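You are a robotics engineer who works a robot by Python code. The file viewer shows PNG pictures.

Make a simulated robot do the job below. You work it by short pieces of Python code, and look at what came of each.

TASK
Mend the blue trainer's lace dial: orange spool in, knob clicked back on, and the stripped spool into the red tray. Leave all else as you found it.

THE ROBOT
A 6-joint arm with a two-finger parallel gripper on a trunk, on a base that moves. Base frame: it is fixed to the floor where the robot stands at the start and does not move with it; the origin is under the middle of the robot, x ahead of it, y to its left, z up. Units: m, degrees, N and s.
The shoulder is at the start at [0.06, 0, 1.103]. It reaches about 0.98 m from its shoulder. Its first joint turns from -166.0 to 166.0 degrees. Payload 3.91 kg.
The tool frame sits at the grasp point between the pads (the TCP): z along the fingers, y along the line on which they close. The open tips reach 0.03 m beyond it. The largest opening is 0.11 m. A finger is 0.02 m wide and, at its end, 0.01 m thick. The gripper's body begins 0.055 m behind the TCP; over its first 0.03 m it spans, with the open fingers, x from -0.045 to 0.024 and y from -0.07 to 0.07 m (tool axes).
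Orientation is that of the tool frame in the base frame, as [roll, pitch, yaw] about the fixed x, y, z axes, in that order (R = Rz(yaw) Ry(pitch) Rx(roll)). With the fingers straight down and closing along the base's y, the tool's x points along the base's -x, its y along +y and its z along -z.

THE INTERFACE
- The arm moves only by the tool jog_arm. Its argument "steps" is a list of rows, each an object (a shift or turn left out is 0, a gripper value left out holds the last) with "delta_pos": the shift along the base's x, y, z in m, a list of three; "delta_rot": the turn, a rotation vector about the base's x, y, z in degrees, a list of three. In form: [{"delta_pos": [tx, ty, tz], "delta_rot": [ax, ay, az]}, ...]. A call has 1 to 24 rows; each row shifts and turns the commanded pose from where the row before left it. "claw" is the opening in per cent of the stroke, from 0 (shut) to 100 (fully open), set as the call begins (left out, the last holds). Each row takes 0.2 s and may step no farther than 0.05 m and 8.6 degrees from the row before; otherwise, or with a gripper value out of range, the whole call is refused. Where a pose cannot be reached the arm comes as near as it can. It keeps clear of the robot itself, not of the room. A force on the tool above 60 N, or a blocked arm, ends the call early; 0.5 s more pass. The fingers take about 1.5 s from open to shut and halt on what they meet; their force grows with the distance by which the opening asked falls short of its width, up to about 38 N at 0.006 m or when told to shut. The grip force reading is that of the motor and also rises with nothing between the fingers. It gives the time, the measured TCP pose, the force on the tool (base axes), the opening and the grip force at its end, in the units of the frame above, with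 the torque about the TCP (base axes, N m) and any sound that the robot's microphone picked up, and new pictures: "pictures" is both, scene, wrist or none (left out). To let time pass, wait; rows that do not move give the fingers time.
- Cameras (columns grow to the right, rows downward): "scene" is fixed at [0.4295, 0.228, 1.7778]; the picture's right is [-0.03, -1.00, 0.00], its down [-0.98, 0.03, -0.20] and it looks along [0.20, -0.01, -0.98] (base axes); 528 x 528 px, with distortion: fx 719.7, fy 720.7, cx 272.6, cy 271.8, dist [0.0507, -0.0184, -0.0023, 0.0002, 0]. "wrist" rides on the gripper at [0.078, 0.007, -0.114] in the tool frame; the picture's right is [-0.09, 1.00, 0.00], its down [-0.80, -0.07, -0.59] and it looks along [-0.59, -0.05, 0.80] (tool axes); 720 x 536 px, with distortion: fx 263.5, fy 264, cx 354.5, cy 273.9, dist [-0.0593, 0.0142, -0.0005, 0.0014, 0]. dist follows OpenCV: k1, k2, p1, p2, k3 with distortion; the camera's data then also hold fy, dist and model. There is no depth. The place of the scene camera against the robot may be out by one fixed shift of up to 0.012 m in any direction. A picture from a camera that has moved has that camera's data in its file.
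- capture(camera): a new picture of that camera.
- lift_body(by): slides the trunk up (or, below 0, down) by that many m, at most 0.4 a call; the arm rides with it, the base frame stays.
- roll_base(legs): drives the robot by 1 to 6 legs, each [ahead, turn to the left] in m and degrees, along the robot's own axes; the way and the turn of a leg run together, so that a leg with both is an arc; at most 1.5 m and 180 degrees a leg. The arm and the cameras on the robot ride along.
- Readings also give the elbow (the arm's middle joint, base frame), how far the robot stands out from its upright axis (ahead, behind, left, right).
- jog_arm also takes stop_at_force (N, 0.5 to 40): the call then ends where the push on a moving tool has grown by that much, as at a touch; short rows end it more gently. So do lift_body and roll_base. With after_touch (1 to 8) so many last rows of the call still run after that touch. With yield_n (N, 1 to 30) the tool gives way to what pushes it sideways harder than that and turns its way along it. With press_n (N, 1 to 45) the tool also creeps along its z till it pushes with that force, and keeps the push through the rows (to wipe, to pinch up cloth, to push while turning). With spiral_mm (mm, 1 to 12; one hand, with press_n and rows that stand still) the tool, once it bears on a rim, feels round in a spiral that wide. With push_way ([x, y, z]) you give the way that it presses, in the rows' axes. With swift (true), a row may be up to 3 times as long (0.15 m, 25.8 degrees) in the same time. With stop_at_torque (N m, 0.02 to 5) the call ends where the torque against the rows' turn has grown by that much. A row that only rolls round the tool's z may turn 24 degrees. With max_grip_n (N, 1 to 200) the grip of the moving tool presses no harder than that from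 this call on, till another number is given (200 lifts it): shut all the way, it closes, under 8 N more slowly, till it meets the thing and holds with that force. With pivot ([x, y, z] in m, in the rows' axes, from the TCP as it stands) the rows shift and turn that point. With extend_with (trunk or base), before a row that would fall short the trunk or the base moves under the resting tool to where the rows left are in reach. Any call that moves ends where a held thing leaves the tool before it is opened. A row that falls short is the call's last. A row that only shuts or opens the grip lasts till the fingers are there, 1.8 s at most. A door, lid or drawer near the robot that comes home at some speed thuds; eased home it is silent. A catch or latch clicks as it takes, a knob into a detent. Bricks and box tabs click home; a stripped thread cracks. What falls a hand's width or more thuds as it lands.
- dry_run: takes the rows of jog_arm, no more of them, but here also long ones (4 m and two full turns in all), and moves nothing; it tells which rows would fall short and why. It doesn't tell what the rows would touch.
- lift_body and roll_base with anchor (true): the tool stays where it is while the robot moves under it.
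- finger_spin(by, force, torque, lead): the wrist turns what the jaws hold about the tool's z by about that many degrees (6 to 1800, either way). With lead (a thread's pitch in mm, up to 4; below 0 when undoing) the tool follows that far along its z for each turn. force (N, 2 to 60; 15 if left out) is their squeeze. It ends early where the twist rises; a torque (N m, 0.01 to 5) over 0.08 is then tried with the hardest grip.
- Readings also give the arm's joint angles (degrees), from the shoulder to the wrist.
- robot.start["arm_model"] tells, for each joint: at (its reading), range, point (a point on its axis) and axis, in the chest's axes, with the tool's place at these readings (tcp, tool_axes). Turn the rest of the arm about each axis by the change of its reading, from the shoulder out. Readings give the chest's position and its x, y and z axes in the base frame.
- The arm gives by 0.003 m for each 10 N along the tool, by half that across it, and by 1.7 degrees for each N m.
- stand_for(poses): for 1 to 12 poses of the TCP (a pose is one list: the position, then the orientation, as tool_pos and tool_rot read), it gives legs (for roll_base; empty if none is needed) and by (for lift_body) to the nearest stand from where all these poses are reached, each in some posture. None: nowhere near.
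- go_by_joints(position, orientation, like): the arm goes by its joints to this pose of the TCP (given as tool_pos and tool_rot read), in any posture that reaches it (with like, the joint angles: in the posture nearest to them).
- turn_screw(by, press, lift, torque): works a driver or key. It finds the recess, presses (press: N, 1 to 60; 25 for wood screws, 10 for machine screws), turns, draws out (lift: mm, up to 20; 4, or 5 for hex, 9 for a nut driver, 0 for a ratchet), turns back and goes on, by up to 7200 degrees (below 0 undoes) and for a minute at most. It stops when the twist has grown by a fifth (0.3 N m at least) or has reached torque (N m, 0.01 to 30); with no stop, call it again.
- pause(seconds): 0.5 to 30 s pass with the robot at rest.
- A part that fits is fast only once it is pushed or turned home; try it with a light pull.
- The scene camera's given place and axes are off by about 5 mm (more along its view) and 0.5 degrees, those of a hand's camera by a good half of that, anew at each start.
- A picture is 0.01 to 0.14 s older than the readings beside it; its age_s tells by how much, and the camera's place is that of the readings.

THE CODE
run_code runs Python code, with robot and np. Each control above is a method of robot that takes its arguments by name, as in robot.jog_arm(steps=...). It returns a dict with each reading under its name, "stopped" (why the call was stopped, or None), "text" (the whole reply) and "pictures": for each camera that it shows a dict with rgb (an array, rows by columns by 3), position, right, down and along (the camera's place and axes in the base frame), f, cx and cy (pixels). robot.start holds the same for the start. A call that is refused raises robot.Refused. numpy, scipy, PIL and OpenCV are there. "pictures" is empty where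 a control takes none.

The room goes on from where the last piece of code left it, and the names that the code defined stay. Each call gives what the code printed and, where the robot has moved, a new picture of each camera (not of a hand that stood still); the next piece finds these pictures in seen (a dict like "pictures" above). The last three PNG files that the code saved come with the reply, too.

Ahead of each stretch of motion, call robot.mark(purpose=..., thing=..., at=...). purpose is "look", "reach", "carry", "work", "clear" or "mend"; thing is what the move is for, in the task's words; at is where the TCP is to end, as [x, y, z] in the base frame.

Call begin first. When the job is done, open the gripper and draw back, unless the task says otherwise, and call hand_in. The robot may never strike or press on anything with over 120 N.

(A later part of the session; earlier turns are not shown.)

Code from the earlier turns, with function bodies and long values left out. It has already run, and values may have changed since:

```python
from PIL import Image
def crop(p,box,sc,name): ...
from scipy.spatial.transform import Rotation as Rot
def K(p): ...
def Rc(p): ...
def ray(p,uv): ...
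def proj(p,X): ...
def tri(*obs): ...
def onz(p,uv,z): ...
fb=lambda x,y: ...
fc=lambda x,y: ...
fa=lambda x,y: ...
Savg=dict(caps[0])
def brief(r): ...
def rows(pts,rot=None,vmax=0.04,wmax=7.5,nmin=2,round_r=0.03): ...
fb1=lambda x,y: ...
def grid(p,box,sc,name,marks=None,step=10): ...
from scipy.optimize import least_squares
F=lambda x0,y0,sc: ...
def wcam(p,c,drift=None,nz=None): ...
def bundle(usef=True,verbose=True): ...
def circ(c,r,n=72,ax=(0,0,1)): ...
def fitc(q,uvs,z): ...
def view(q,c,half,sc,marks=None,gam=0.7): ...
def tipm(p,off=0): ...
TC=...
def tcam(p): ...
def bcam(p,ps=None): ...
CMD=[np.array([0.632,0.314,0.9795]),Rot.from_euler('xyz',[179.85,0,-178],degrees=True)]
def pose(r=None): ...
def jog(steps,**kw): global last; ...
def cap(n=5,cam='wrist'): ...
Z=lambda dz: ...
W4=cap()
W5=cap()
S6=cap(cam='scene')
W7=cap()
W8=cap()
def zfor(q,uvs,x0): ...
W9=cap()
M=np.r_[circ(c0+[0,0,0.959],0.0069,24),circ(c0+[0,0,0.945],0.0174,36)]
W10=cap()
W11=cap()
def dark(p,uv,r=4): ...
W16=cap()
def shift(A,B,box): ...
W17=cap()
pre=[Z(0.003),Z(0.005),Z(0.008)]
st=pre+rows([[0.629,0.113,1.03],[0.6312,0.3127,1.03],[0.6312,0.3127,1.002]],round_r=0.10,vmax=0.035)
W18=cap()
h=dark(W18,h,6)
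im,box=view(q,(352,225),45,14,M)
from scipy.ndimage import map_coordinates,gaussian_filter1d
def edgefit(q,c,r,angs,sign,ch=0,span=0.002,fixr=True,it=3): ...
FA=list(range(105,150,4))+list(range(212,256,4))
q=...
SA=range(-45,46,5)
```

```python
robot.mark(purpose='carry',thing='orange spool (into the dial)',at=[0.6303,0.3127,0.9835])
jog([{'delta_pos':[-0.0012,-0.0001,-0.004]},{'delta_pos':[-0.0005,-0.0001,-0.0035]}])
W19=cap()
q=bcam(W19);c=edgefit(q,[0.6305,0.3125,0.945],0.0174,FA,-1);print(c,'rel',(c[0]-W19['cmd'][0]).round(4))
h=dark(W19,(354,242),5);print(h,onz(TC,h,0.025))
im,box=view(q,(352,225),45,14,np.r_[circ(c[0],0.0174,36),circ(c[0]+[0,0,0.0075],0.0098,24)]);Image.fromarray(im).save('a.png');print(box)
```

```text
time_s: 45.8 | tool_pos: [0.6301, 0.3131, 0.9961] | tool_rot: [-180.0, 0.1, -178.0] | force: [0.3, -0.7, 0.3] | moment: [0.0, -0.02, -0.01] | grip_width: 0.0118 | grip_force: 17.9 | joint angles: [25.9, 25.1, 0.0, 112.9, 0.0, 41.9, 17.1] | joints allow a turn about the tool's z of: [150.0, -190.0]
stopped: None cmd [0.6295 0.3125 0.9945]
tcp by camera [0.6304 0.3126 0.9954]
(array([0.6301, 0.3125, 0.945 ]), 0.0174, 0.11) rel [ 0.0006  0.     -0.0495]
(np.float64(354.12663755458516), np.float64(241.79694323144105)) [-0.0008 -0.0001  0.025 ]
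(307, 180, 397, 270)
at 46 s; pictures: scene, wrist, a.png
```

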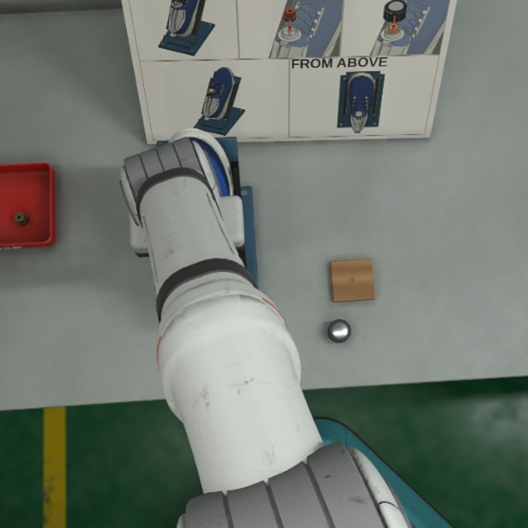

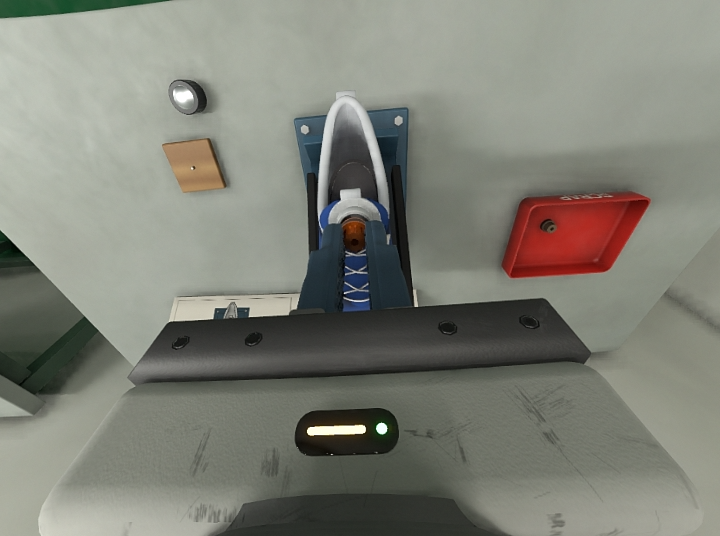

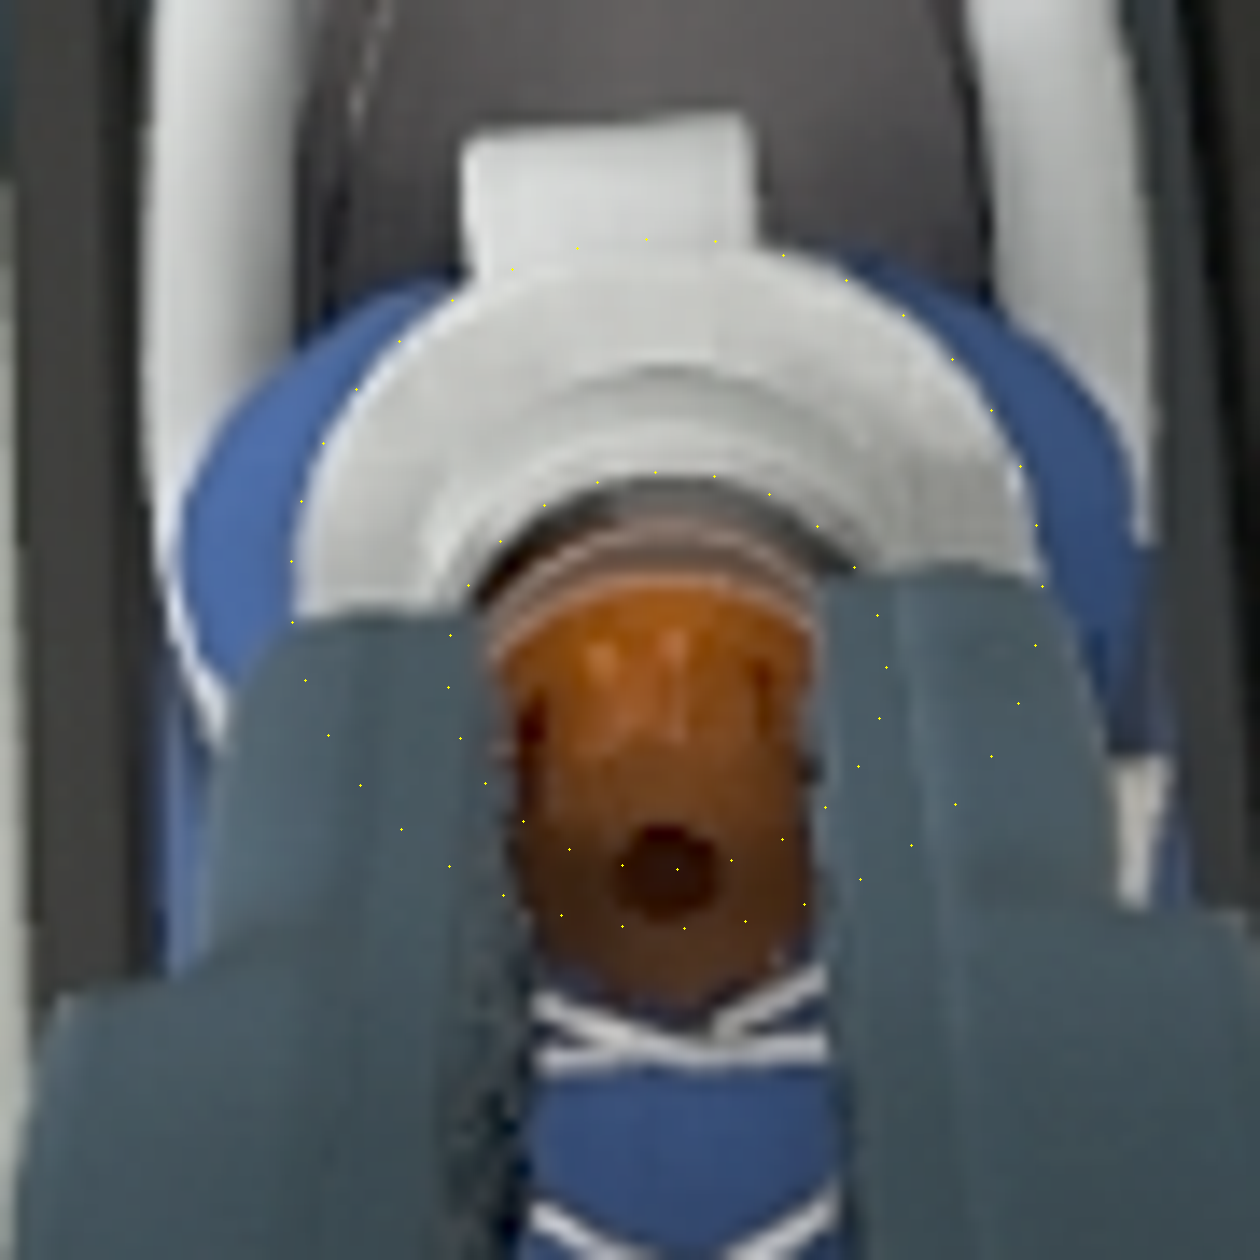

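```python
CMD[0][2]=0.9955
jog([Z(-0.0015)]*10,stop_at_force=4)
W20=cap()
q=bcam(W20);c=edgefit(q,[0.6305,0.3125,0.945],0.0174,FA,-1);print(c,'rel',(c[0]-W20['cmd'][0]).round(4))
h=dark(W20,(354,242),5);print(h,onz(TC,h,0.025))
Image.fromarray(np.hstack([view(tcam(W),(354,228),36,10,None,0.6)[0] for W in (W20,W10)])).save('a.png')
```

```text
time_s: 48.4 | tool_pos: [0.6312, 0.3127, 0.9826] | tool_rot: [-180.0, 0.2, -178.0] | force: [-0.6, -0.6, 0.9] | moment: [0.0, -0.02, 0.0] | grip_width: 0.0118 | grip_force: 18.1 | joint angles: [25.9, 26.3, 0.0, 113.2, 0.0, 40.3, 17.1] | joints allow a turn about the tool's z of: [150.0, -190.0] | stopped in row 10: the force on the tool changed by as much as was asked; the commanded pose now lies on the row's line, as far along as the tool got
stopped: stopped in row 10: the force on the tool changed by as much as was asked; the commanded pose now lies on the row's line, as far along as the tool got cmd [0.6295 0.3125 0.9826]
tcp by camera [0.6314 0.3134 0.9817]
(array([0.6296, 0.3125, 0.945 ]), 0.0174, 0.1) rel [ 0.0001  0.     -0.0376]
(np.float64(353.9651162790698), np.float64(242.51627906976745)) [-0.0013 -0.0002  0.025 ]
at 48 s; pictures: scene, wrist, a.png
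```

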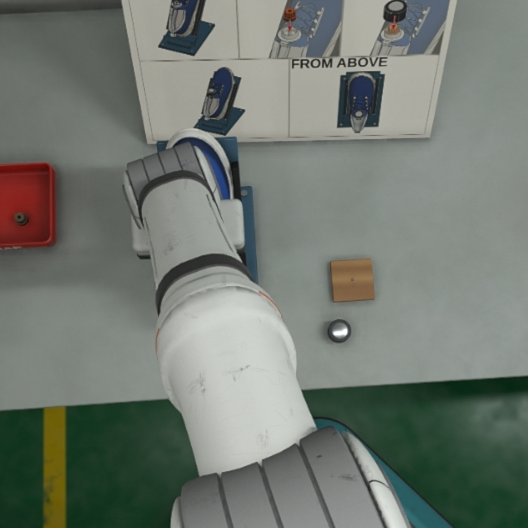

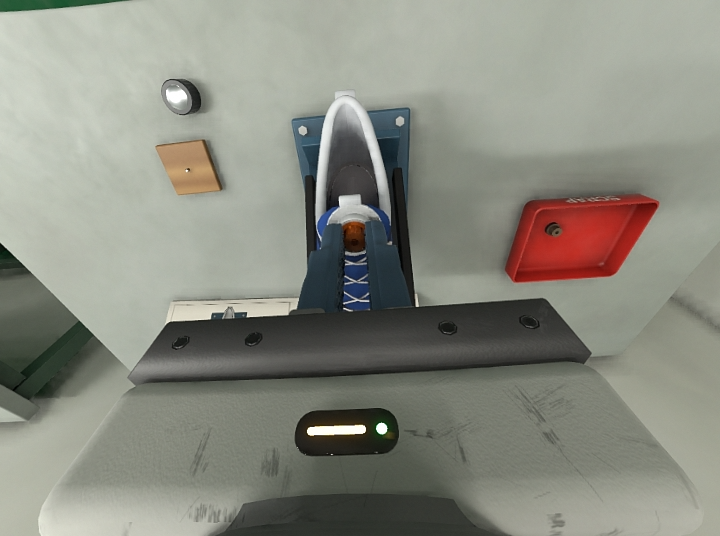

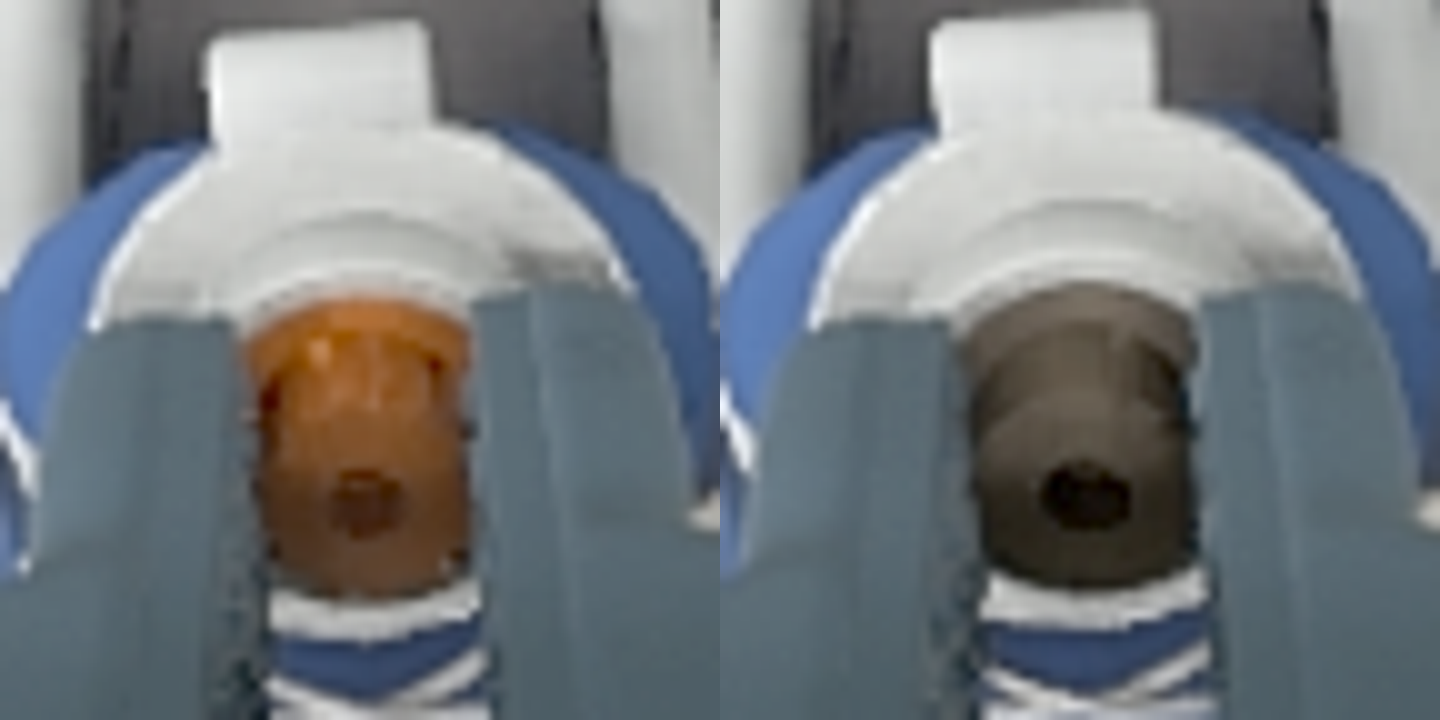

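```python
CMD[0]=np.array([0.6308,0.3128,0.9823])
robot.mark(purpose='clear',thing='orange spool',at=[0.6308,0.3128,0.9823])
jog([Z(0)],claw=42,max_grip_n=200)
W21=cap()
robot.mark(purpose='reach',thing='knob',at=[0.5555,0.135,0.812])
jog(rows([[0.6308,0.3128,1.02],[0.5555,0.135,1.02],[0.5555,0.135,0.812]],round_r=0.10))
W22=cap();S22=cap(cam='scene')
Image.fromarray(np.hstack([view(tcam(W),(354,228),36,10,None,0.6)[0] for W in (W21,W9)])).save('a.png')
Image.fromarray(np.hstack([view(S,(200,253),22,16)[0] for S in (S22,S6)])).save('b.png')
q=bcam(W22);kz=0.7934-0.0165
c=edgefit(q,[0.555,0.135,kz],0.0111,range(0,360,10),-1,span=0.003,fixr=False);print(c)
print('ref',edgefit(tcam(W4),[0,0,0.0165],0.0111,range(0,360,10),-1,fixr=False),edgefit(tcam(W7),[0,0,0.0165],0.0111,range(0,360,10),-1,fixr=False))
Image.fromarray(view(q,(352,230),50,10,circ(c[0],c[1],36))[0]).save('c.png')
```

```text
time_s: 49.4 | tool_pos: [0.6313, 0.3127, 0.9824] | tool_rot: [-180.0, 0.1, -178.0] | force: [-0.1, 0.2, 0.6] | mean force: [0.18, -0.17, 0.29] | moment: [-0.01, 0.0, 0.01] | grip_width: 0.0461 | grip_force: 0.1 | joint angles: [25.9, 26.4, 0.0, 113.2, 0.0, 40.3, 17.2] | joints allow a turn about the tool's z of: [150.0, -190.0]
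stopped: None cmd [0.6308 0.3128 0.9823]
tcp by camera [0.6313 0.3135 0.9812]
time_s: 52.2 | tool_pos: [0.5537, 0.1335, 0.8107] | tool_rot: [179.8, 0.0, -178.0] | force: [0.0, 0.7, 0.2] | moment: [-0.02, -0.02, -0.01] | grip_width: 0.0461 | grip_force: 0.1 | joint angles: [48.2, 41.4, 0.0, 131.1, 1.5, 7.6, -6.8] | joints allow a turn about the tool's z of: [180.0, -170.0]
stopped: None cmd [0.5555 0.135  0.812 ]
tcp by camera [0.5549 0.1367 0.8109]
(array([0.5564, 0.1351, 0.7769]), np.float64(0.0109), 0.12)
ref (array([ 0.0004, -0.0001,  0.0165]), np.float64(0.0109), 0.23) (array([ 0.0004, -0.    ,  0.0165]), np.float64(0.0108), 0.34)
at 52 s; pictures: scene, wrist, a.png, b.png, c.png
```

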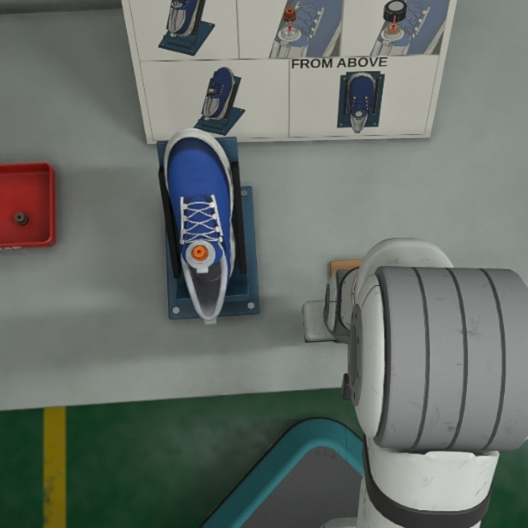

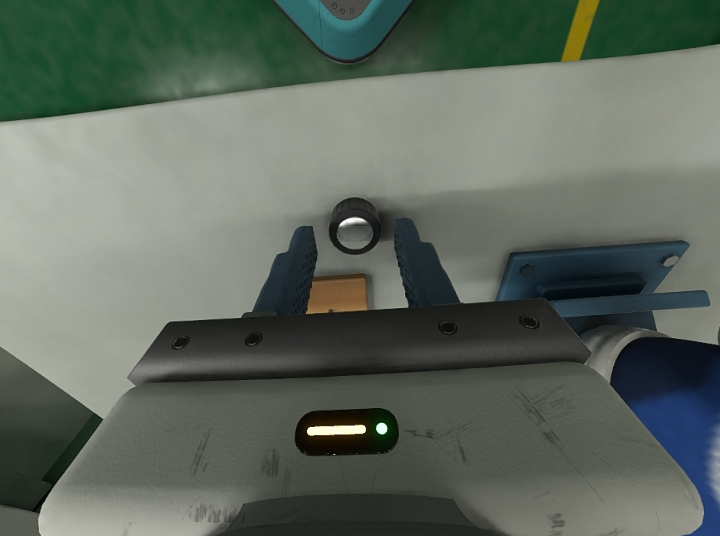

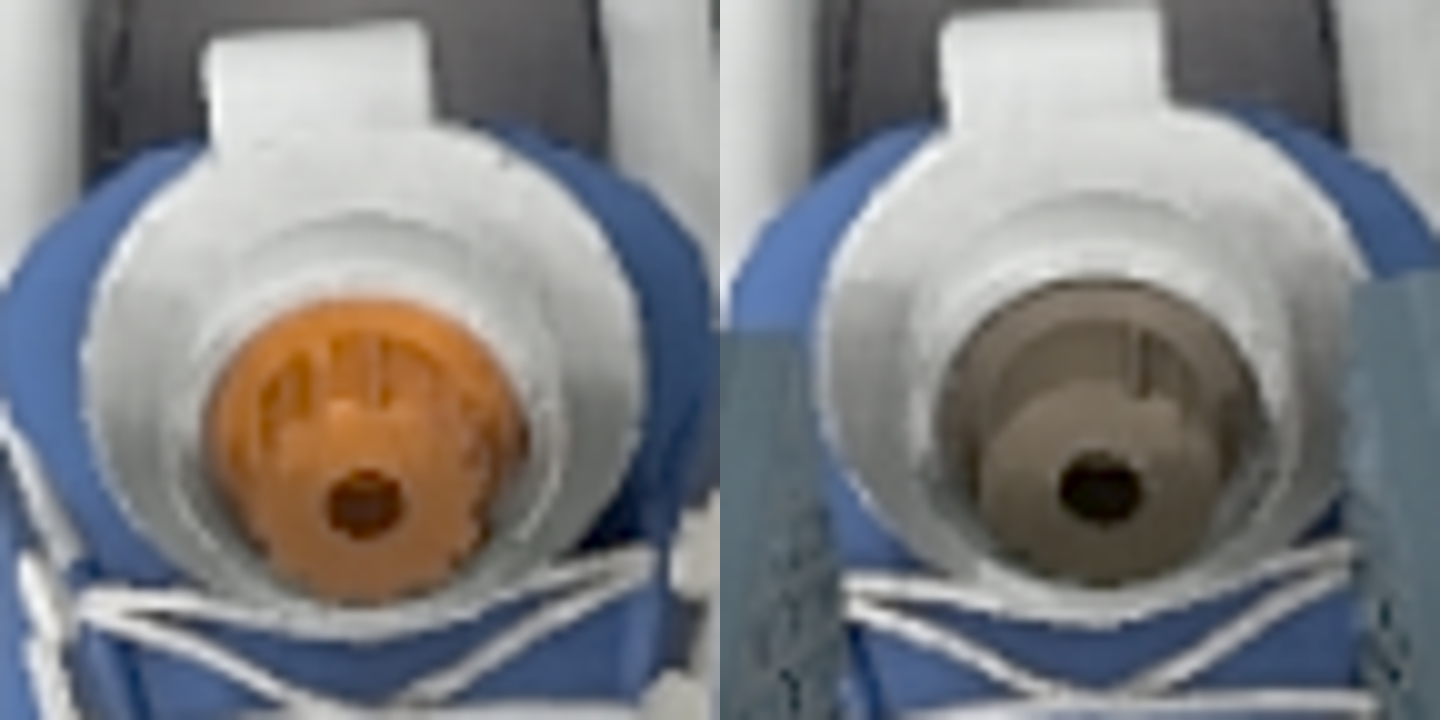

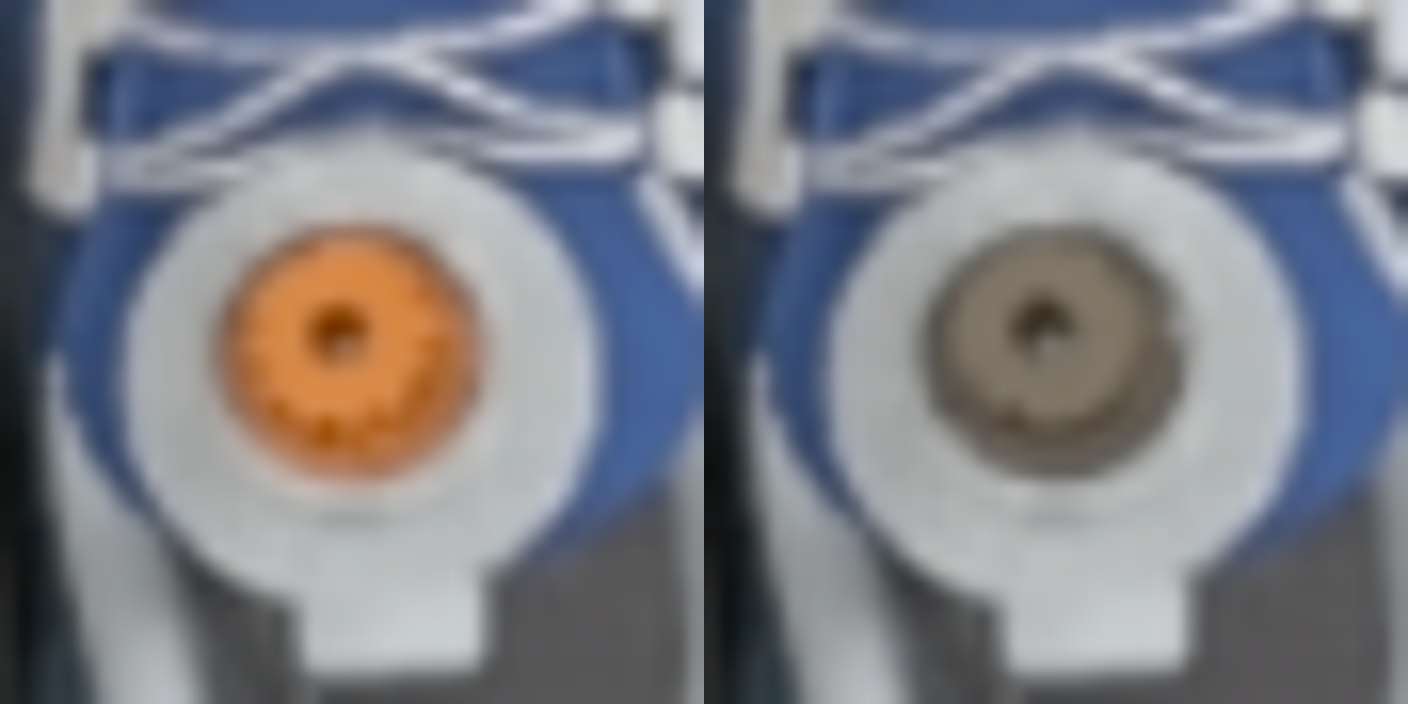

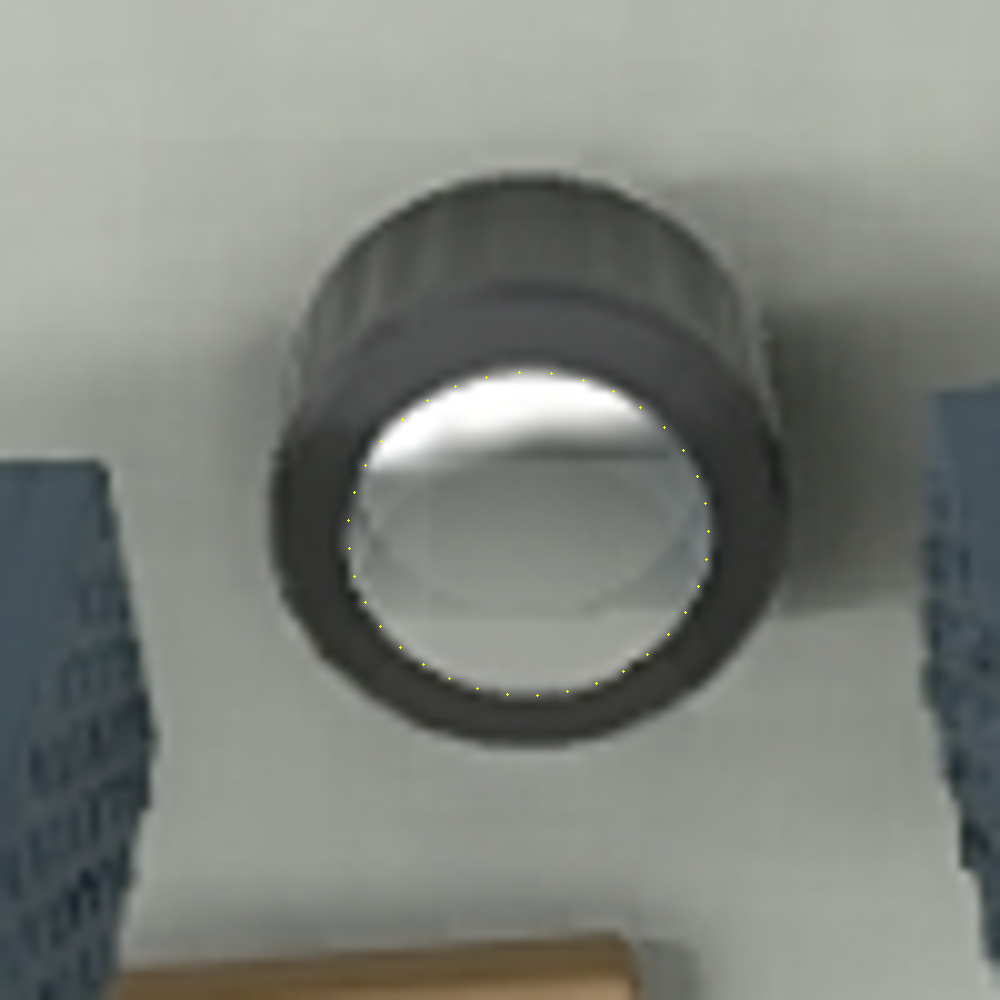

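```python
CMD[0]=np.array([0.5548,0.135,0.811])
robot.mark(purpose='reach',thing='knob',at=[0.5555,0.135,0.7938])
jog(rows([[0.5555,0.135,0.7938]],vmax=0.009))
jog([Z(0)],claw=0)
W23=cap()
c=edgefit(tcam(W23),[0,0,0.0168],0.0111,range(0,360,10),-1,fixr=False);print(c)
Image.fromarray(np.hstack([view(tcam(W),(354,238),40,9,None,0.6)[0] for W in (W23,W7)])).save('a.png')
print(shift(W7,W23,(335,280,380,305)))
```

```text
time_s: 52.9 | tool_pos: [0.5566, 0.1347, 0.7955] | tool_rot: [179.8, 0.0, -178.0] | force: [-0.4, -0.3, -0.1] | moment: [0.04, -0.02, 0.06] | grip_width: 0.0461 | grip_force: 0.1 | joint angles: [48.2, 44.1, 0.0, 130.2, 2.1, 5.7, -7.3] | joints allow a turn about the tool's z of: [180.0, -170.0]
stopped: None cmd [0.5555 0.135  0.7938]
time_s: 53.6 | tool_pos: [0.5566, 0.1348, 0.7953] | tool_rot: [179.8, 0.0, -178.0] | force: [-0.3, -1.0, 0.9] | mean force: [-0.05, 0.25, 0.34] | moment: [0.01, -0.03, 0.0] | grip_width: 0.0308 | grip_force: 38.1 | joint angles: [48.2, 44.2, 0.0, 130.1, 2.0, 5.7, -7.2] | joints allow a turn about the tool's z of: [180.0, -170.0]
stopped: None cmd [0.5555 0.135  0.7938]
tcp by camera [0.556  0.1356 0.7948]
(array([0.0008, 0.    , 0.0168]), np.float64(0.0108), 0.24)
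(array([ 0.19, -1.22]), 0.992)
at 54 s; pictures: scene, wrist, a.png
```

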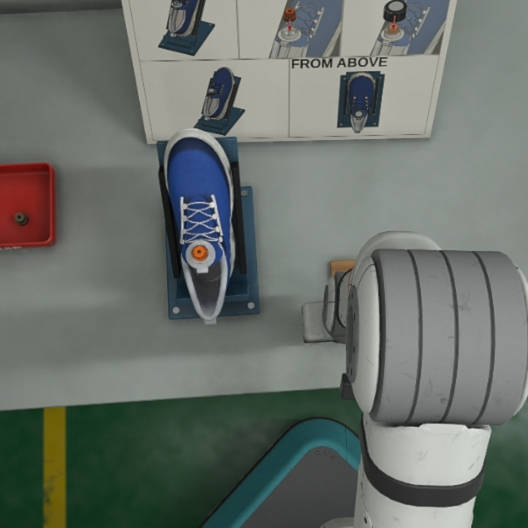

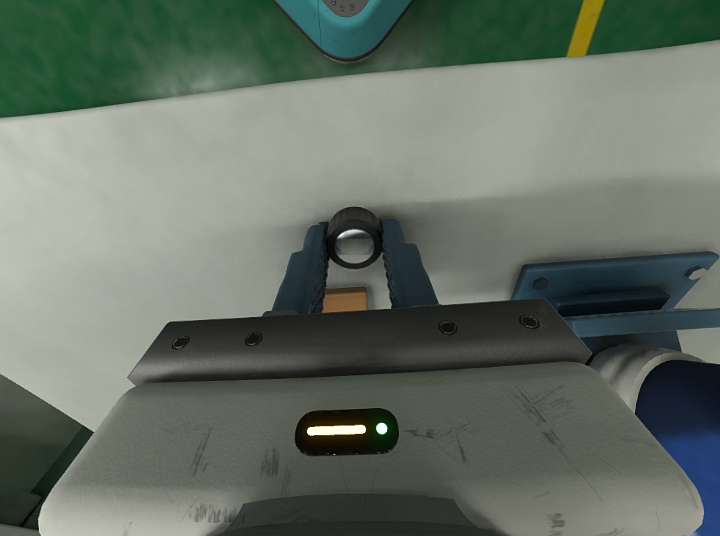

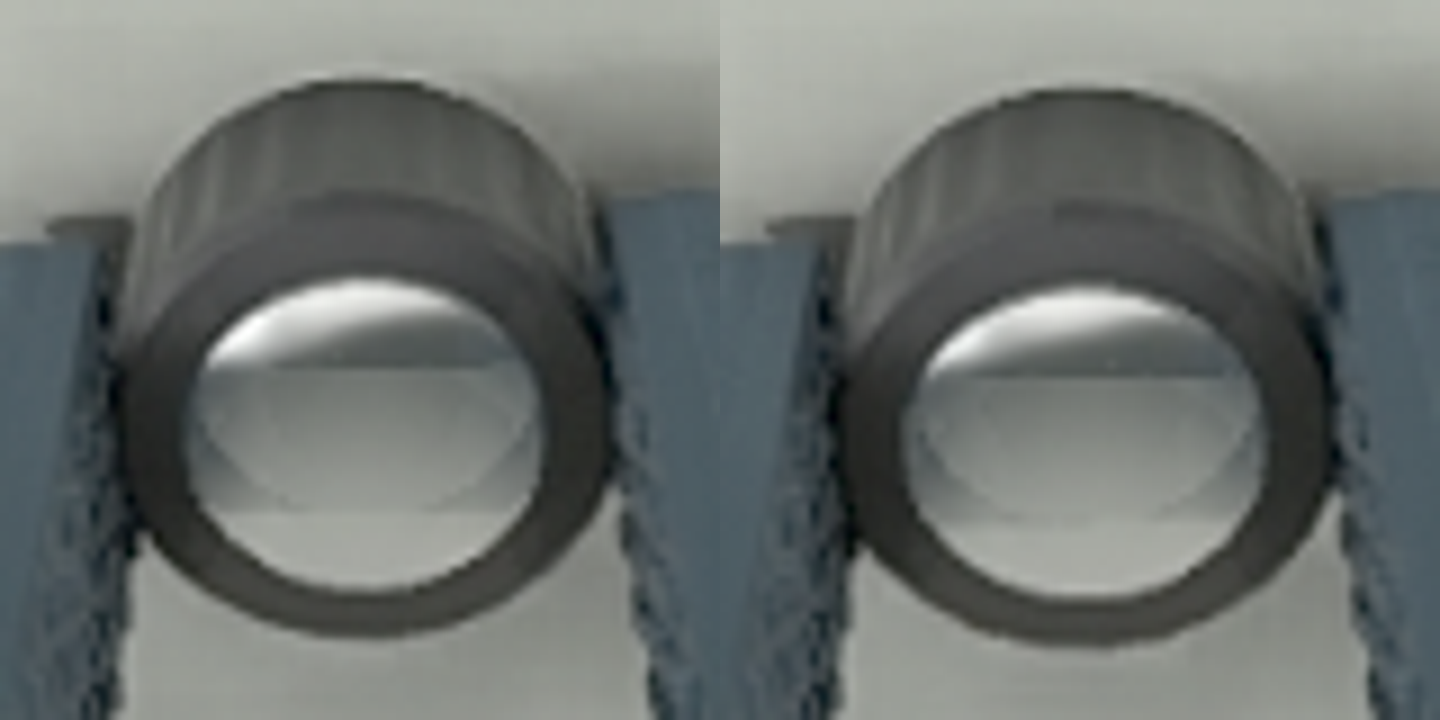

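```python
CMD[0]=np.array([0.556,0.1351,0.7947]);CMD[1]=Rot.from_euler('xyz',[179.85,0,-178],degrees=True)
robot.mark(purpose='carry',thing='knob (back onto the dial)',at=[0.6315,0.3126,0.9995])
jog(rows([[0.556,0.1351,1.03],[0.6315,0.3126,1.03],[0.6315,0.3126,0.9995]],round_r=0.10,vmax=0.035))
W24=cap()
q=bcam(W24);FB=list(range(120,150,3))+list(range(212,242,3))
c=edgefit(q,[0.631,0.3128,0.945],0.0174,FB,-1);print(c,'rel',(c[0]-W24['cmd'][0]).round(4))
print(edgefit(tcam(W24),[0,0,0.0177],0.0111,range(0,360,10),-1,fixr=False))
c4=edgefit(bcam(W4),[0.631,0.3128,0.945],0.0174,FB,-1,span=0.001);print('ref',(c4[0]-W4['cmd'][0]).round(4))
Image.fromarray(view(q,(352,228),48,12,circ(c[0],0.0174,36))[0]).save('a.png')
```

```text
time_s: 56.8 | tool_pos: [0.6306, 0.3124, 0.9977] | tool_rot: [179.8, 0.0, -178.0] | force: [-0.3, -0.4, -0.4] | moment: [0.0, 0.0, 0.02] | grip_width: 0.0308 | grip_force: 37.8 | joint angles: [26.0, 24.7, 0.0, 112.6, 0.3, 42.6, 16.8] | joints allow a turn about the tool's z of: [150.0, -190.0]
stopped: None cmd [0.6315 0.3126 0.9995]
tcp by camera [0.6312 0.3136 0.9986]
(array([0.6318, 0.3124, 0.945 ]), 0.0174, 0.08) rel [ 0.0003 -0.0002 -0.0545]
(array([ 0.0003, -0.0001,  0.0177]), np.float64(0.0109), 0.32)
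ref [-0.0014  0.0001 -0.0335]
at 57 s; pictures: scene, wrist, a.png
```

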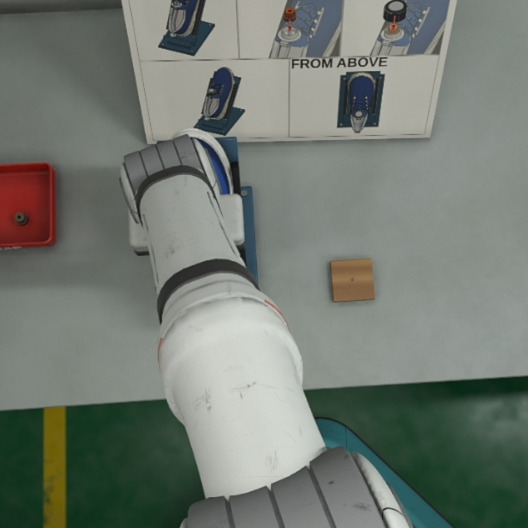

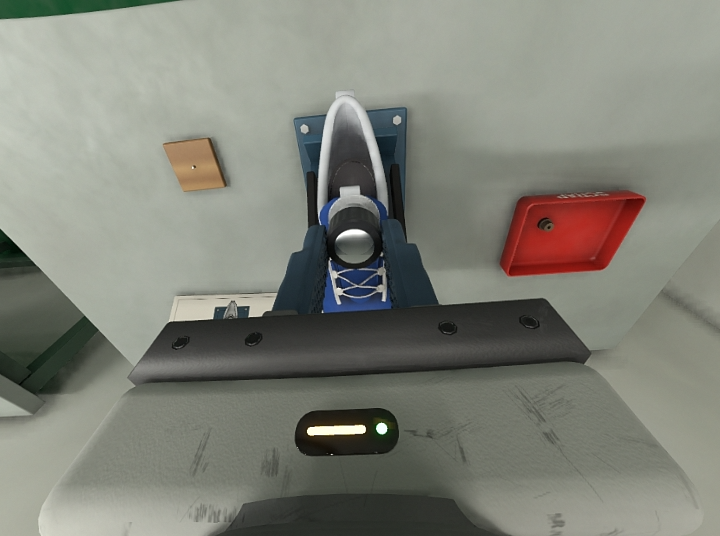

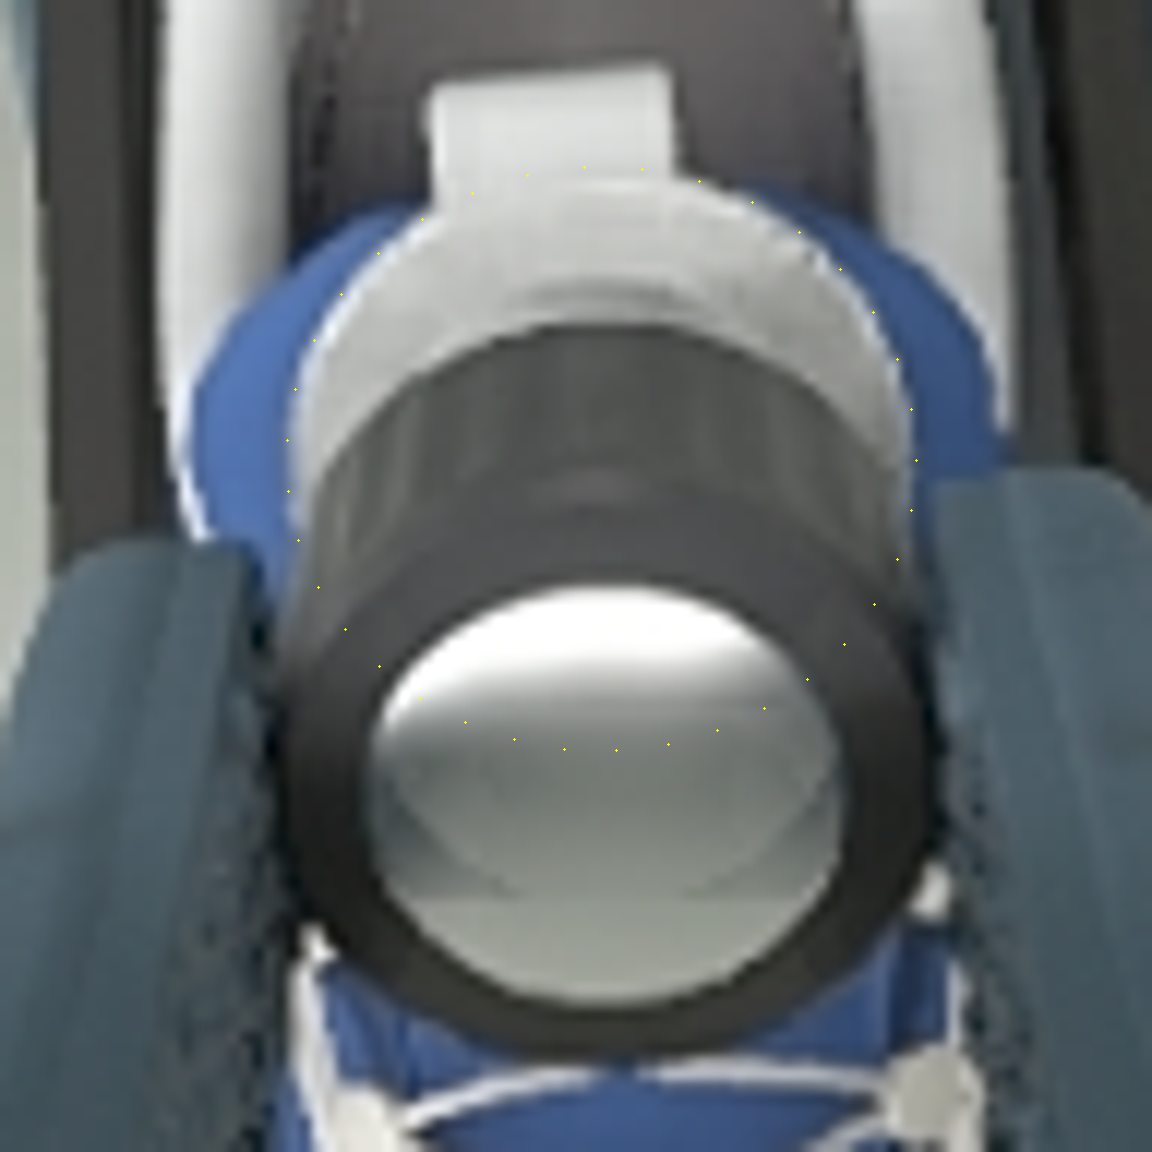

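```python
CMD[0]=np.array([0.6310,0.3128,0.9985])
robot.mark(purpose='carry',thing='knob (back onto the dial)',at=[0.6317,0.3125,0.9797])
jog([{'delta_pos':[0.0005,-0.0002,-0.003]},Z(-0.003),Z(-0.003)]+[Z(-0.002)]*6,stop_at_force=5)
W25=cap()
q=bcam(W25)
print(edgefit(tcam(W25),[0,0,0.0177],0.0111,range(0,360,10),-1,fixr=False))
print(shift(W4,W25,(332,188,368,203)))
Image.fromarray(np.hstack([view(tcam(W),(354,232),44,8,None,0.6)[0] for W in (W25,W4)])).save('a.png')
```

```text
time_s: 59.4 | tool_pos: [0.6323, 0.3125, 0.9802] | tool_rot: [179.9, 0.1, -177.9] | force: [1.6, -0.2, 1.7] | moment: [0.0, 0.02, 0.01] | grip_width: 0.0308 | grip_force: 37.7 | joint angles: [26.1, 26.7, 0.0, 113.1, 0.2, 40.2, 16.7] | joints allow a turn about the tool's z of: [150.0, -190.0] | stopped in row 9: the force on the tool changed by as much as was asked; the commanded pose now lies on the row's line, as far along as the tool got
stopped: stopped in row 9: the force on the tool changed by as much as was asked; the commanded pose now lies on the row's line, as far along as the tool got cmd [0.6315 0.3126 0.9802]
tcp by camera [0.6323 0.3133 0.9799]
(array([ 0.0003, -0.0001,  0.0177]), np.float64(0.0109), 0.31)
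(array([ 0.64, -0.91]), 0.999)
at 59 s; pictures: scene, wrist, a.png
```

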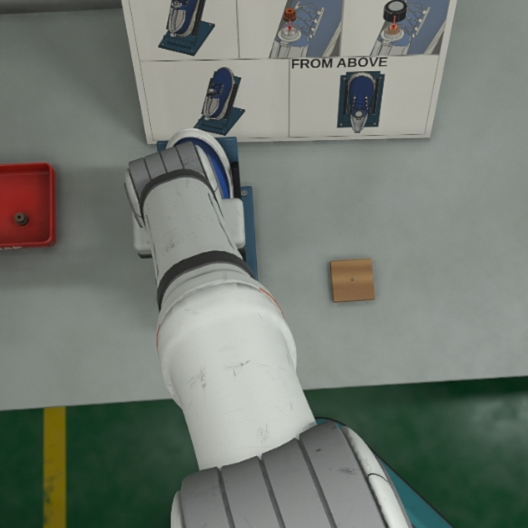

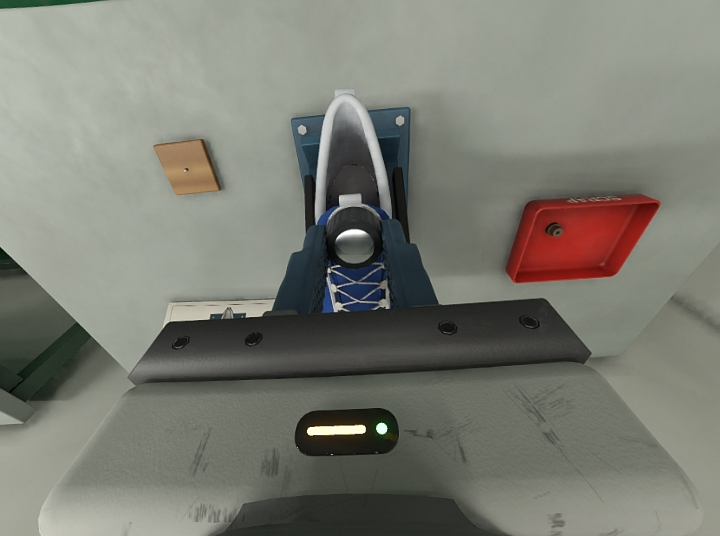

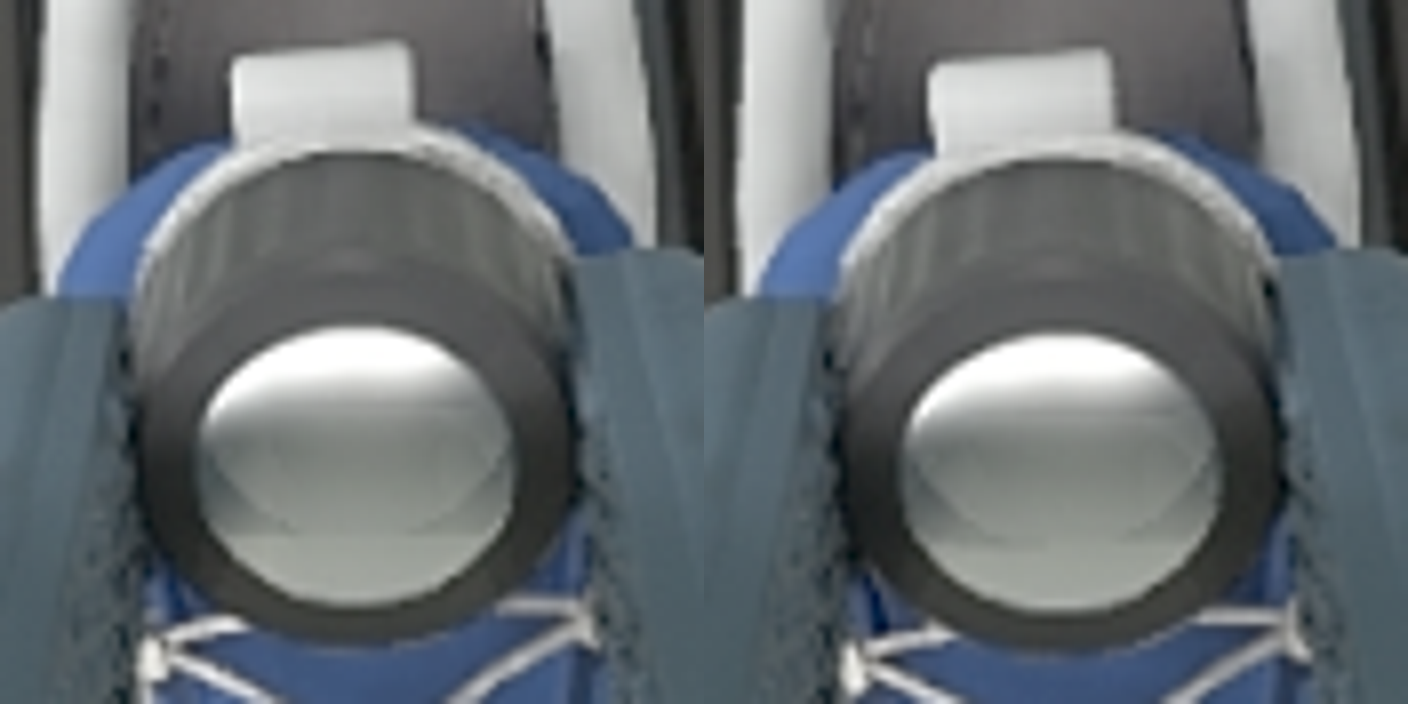

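```python
robot.mark(purpose='work',thing='knob (press till it clicks)',at=[0.6317,0.3125,0.979])
jog([Z(-0.0015)]*7,stop_at_force=24)
W26=cap()
print(edgefit(tcam(W26),[0,0,0.0177],0.0111,range(0,360,10),-1,fixr=False))
print(shift(W4,W26,(332,188,368,203)))
Image.fromarray(np.hstack([view(tcam(W),(354,232),44,8,None,0.6)[0] for W in (W26,W4)])).save('a.png')
```

```text
time_s: 61.0 | tool_pos: [0.6311, 0.3118, 0.9797] | tool_rot: [179.9, 0.3, -177.9] | force: [1.1, 2.8, 21.5] | moment: [-0.02, 0.11, 0.04] | grip_width: 0.0308 | grip_force: 37.7 | joint angles: [26.0, 27.0, 0.0, 113.0, 0.2, 39.8, 16.7] | joints allow a turn about the tool's z of: [150.0, -190.0] | heard: snap
stopped: None cmd [0.6315 0.3126 0.9697]
tcp by camera [0.6328 0.3135 0.9779]
(array([ 0.0003, -0.0001,  0.0177]), np.float64(0.0109), 0.31)
(array([ 0.16, -0.87]), 0.999)
at 61 s; pictures: scene, wrist, a.png
```

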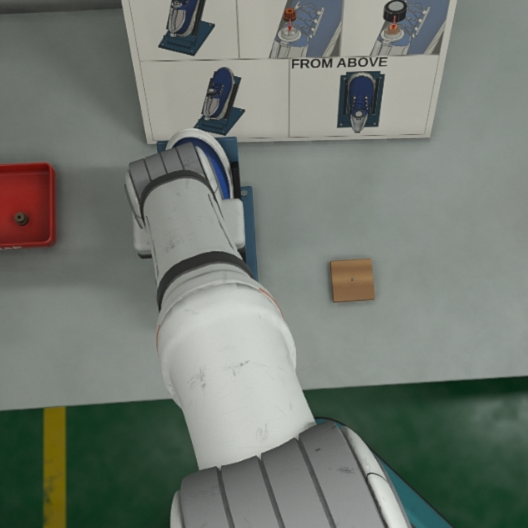

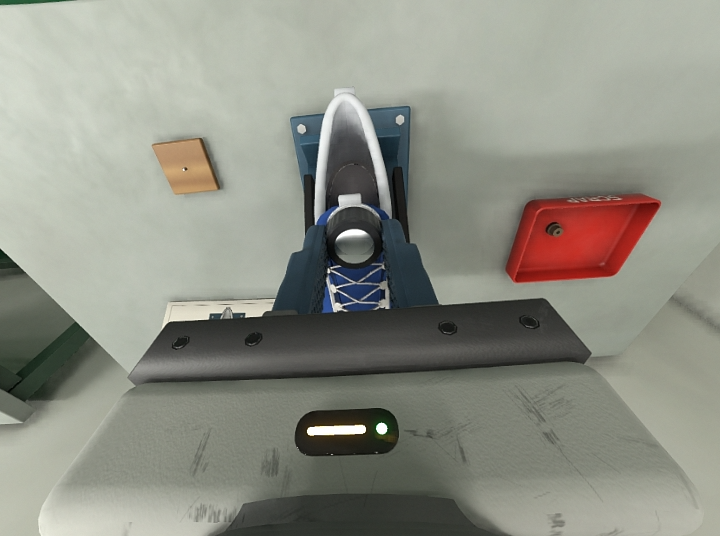

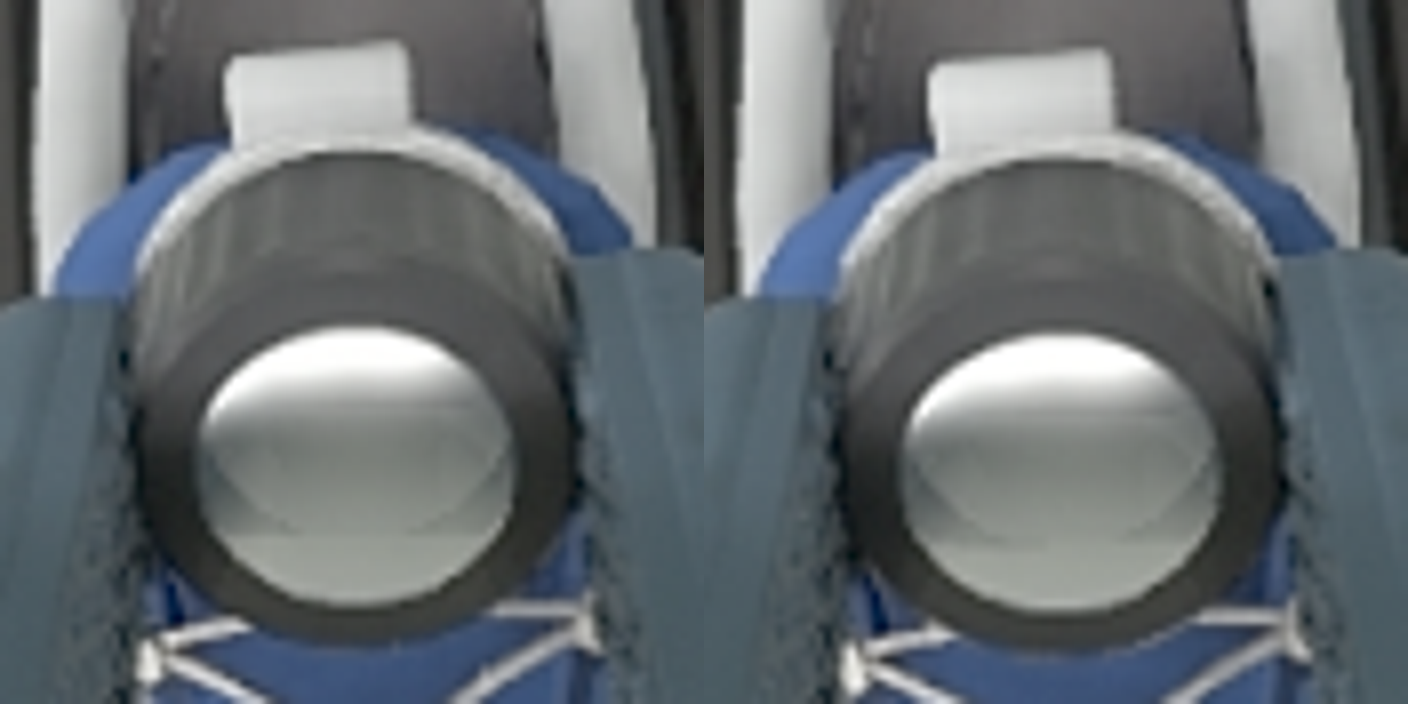

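```python
robot.mark(purpose='work',thing='knob (light pull to check)',at=[0.6317,0.3125,0.980])
jog([Z(0.004),Z(0.004),Z(0.002),Z(0.0012),Z(0),Z(0)])
W27=cap()
print(shift(W26,W27,(332,188,368,203)))
```

```text
time_s: 62.3 | tool_pos: [0.6312, 0.3118, 0.9797] | tool_rot: [179.9, 0.2, -177.9] | force: [3.9, 1.9, -4.8] | mean force: [4.42, 1.84, -5.21] | moment: [0.0, -0.07, 0.04] | grip_width: 0.0308 | grip_force: 38.5 | joint angles: [26.0, 26.6, 0.0, 113.3, 0.1, 39.7, 16.8] | joints allow a turn about the tool's z of: [150.0, -190.0]
stopped: None cmd [0.6315 0.3126 0.9809]
tcp by camera [0.6328 0.3137 0.9779]
(array([ 0.  , -0.02]), 1.0)
at 62 s; pictures: scene, wrist
```

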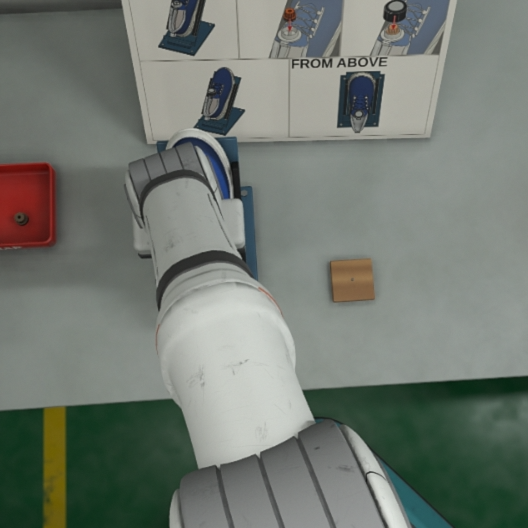

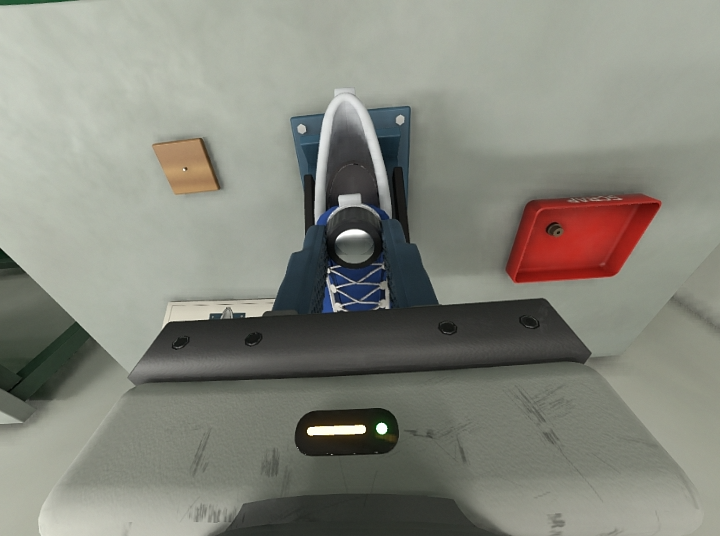

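```python
robot.mark(purpose='clear',thing='knob',at=[0.54,0.14,1.13])
jog([Z(0)],claw=55)
jog(rows([[0.6315,0.3126,1.08],[0.54,0.14,1.13]],round_r=0.05),claw=100)
W28=cap();S28=cap(cam='scene')
Image.fromarray(np.hstack([view(S,(200,253),22,16)[0] for S in (S28,Savg)])).save('a.png')
d=np.abs(S28['rgb'].astype(int)-Savg['rgb']).clip(0,63)*4
Image.fromarray(np.hstack([S28['rgb'],d.astype(np.uint8)])).save('b.png')
print(shift(Savg,S28,(186,237,213,264)))
```

```text
time_s: 64.3 | tool_pos: [0.6313, 0.312, 0.9794] | tool_rot: [180.0, 0.2, -177.9] | force: [0.5, 0.4, -0.6] | mean force: [-0.04, 0.04, 0.35] | moment: [0.0, 0.0, 0.01] | grip_width: 0.0612 | grip_force: 0.0 | joint angles: [26.0, 26.9, 0.0, 113.1, 0.1, 39.9, 16.8] | joints allow a turn about the tool's z of: [150.0, -190.0]
stopped: None cmd [0.6315 0.3126 0.9809]
time_s: 66.7 | tool_pos: [0.5389, 0.1409, 1.129] | tool_rot: [179.9, 0.3, -177.9] | force: [0.4, 0.3, -0.3] | moment: [0.01, 0.03, -0.03] | grip_width: 0.1098 | grip_force: 0.1 | joint angles: [47.5, -1.0, 0.0, 123.9, 0.3, 56.8, -4.8] | joints allow a turn about the tool's z of: [170.0, -160.0]
stopped: None cmd [0.54 0.14 1.13]
tcp by camera [0.539  0.1407 1.1288]
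(array([-0.  ,  0.04]), 0.998)
at 67 s; pictures: scene, wrist, a.png, b.png
```

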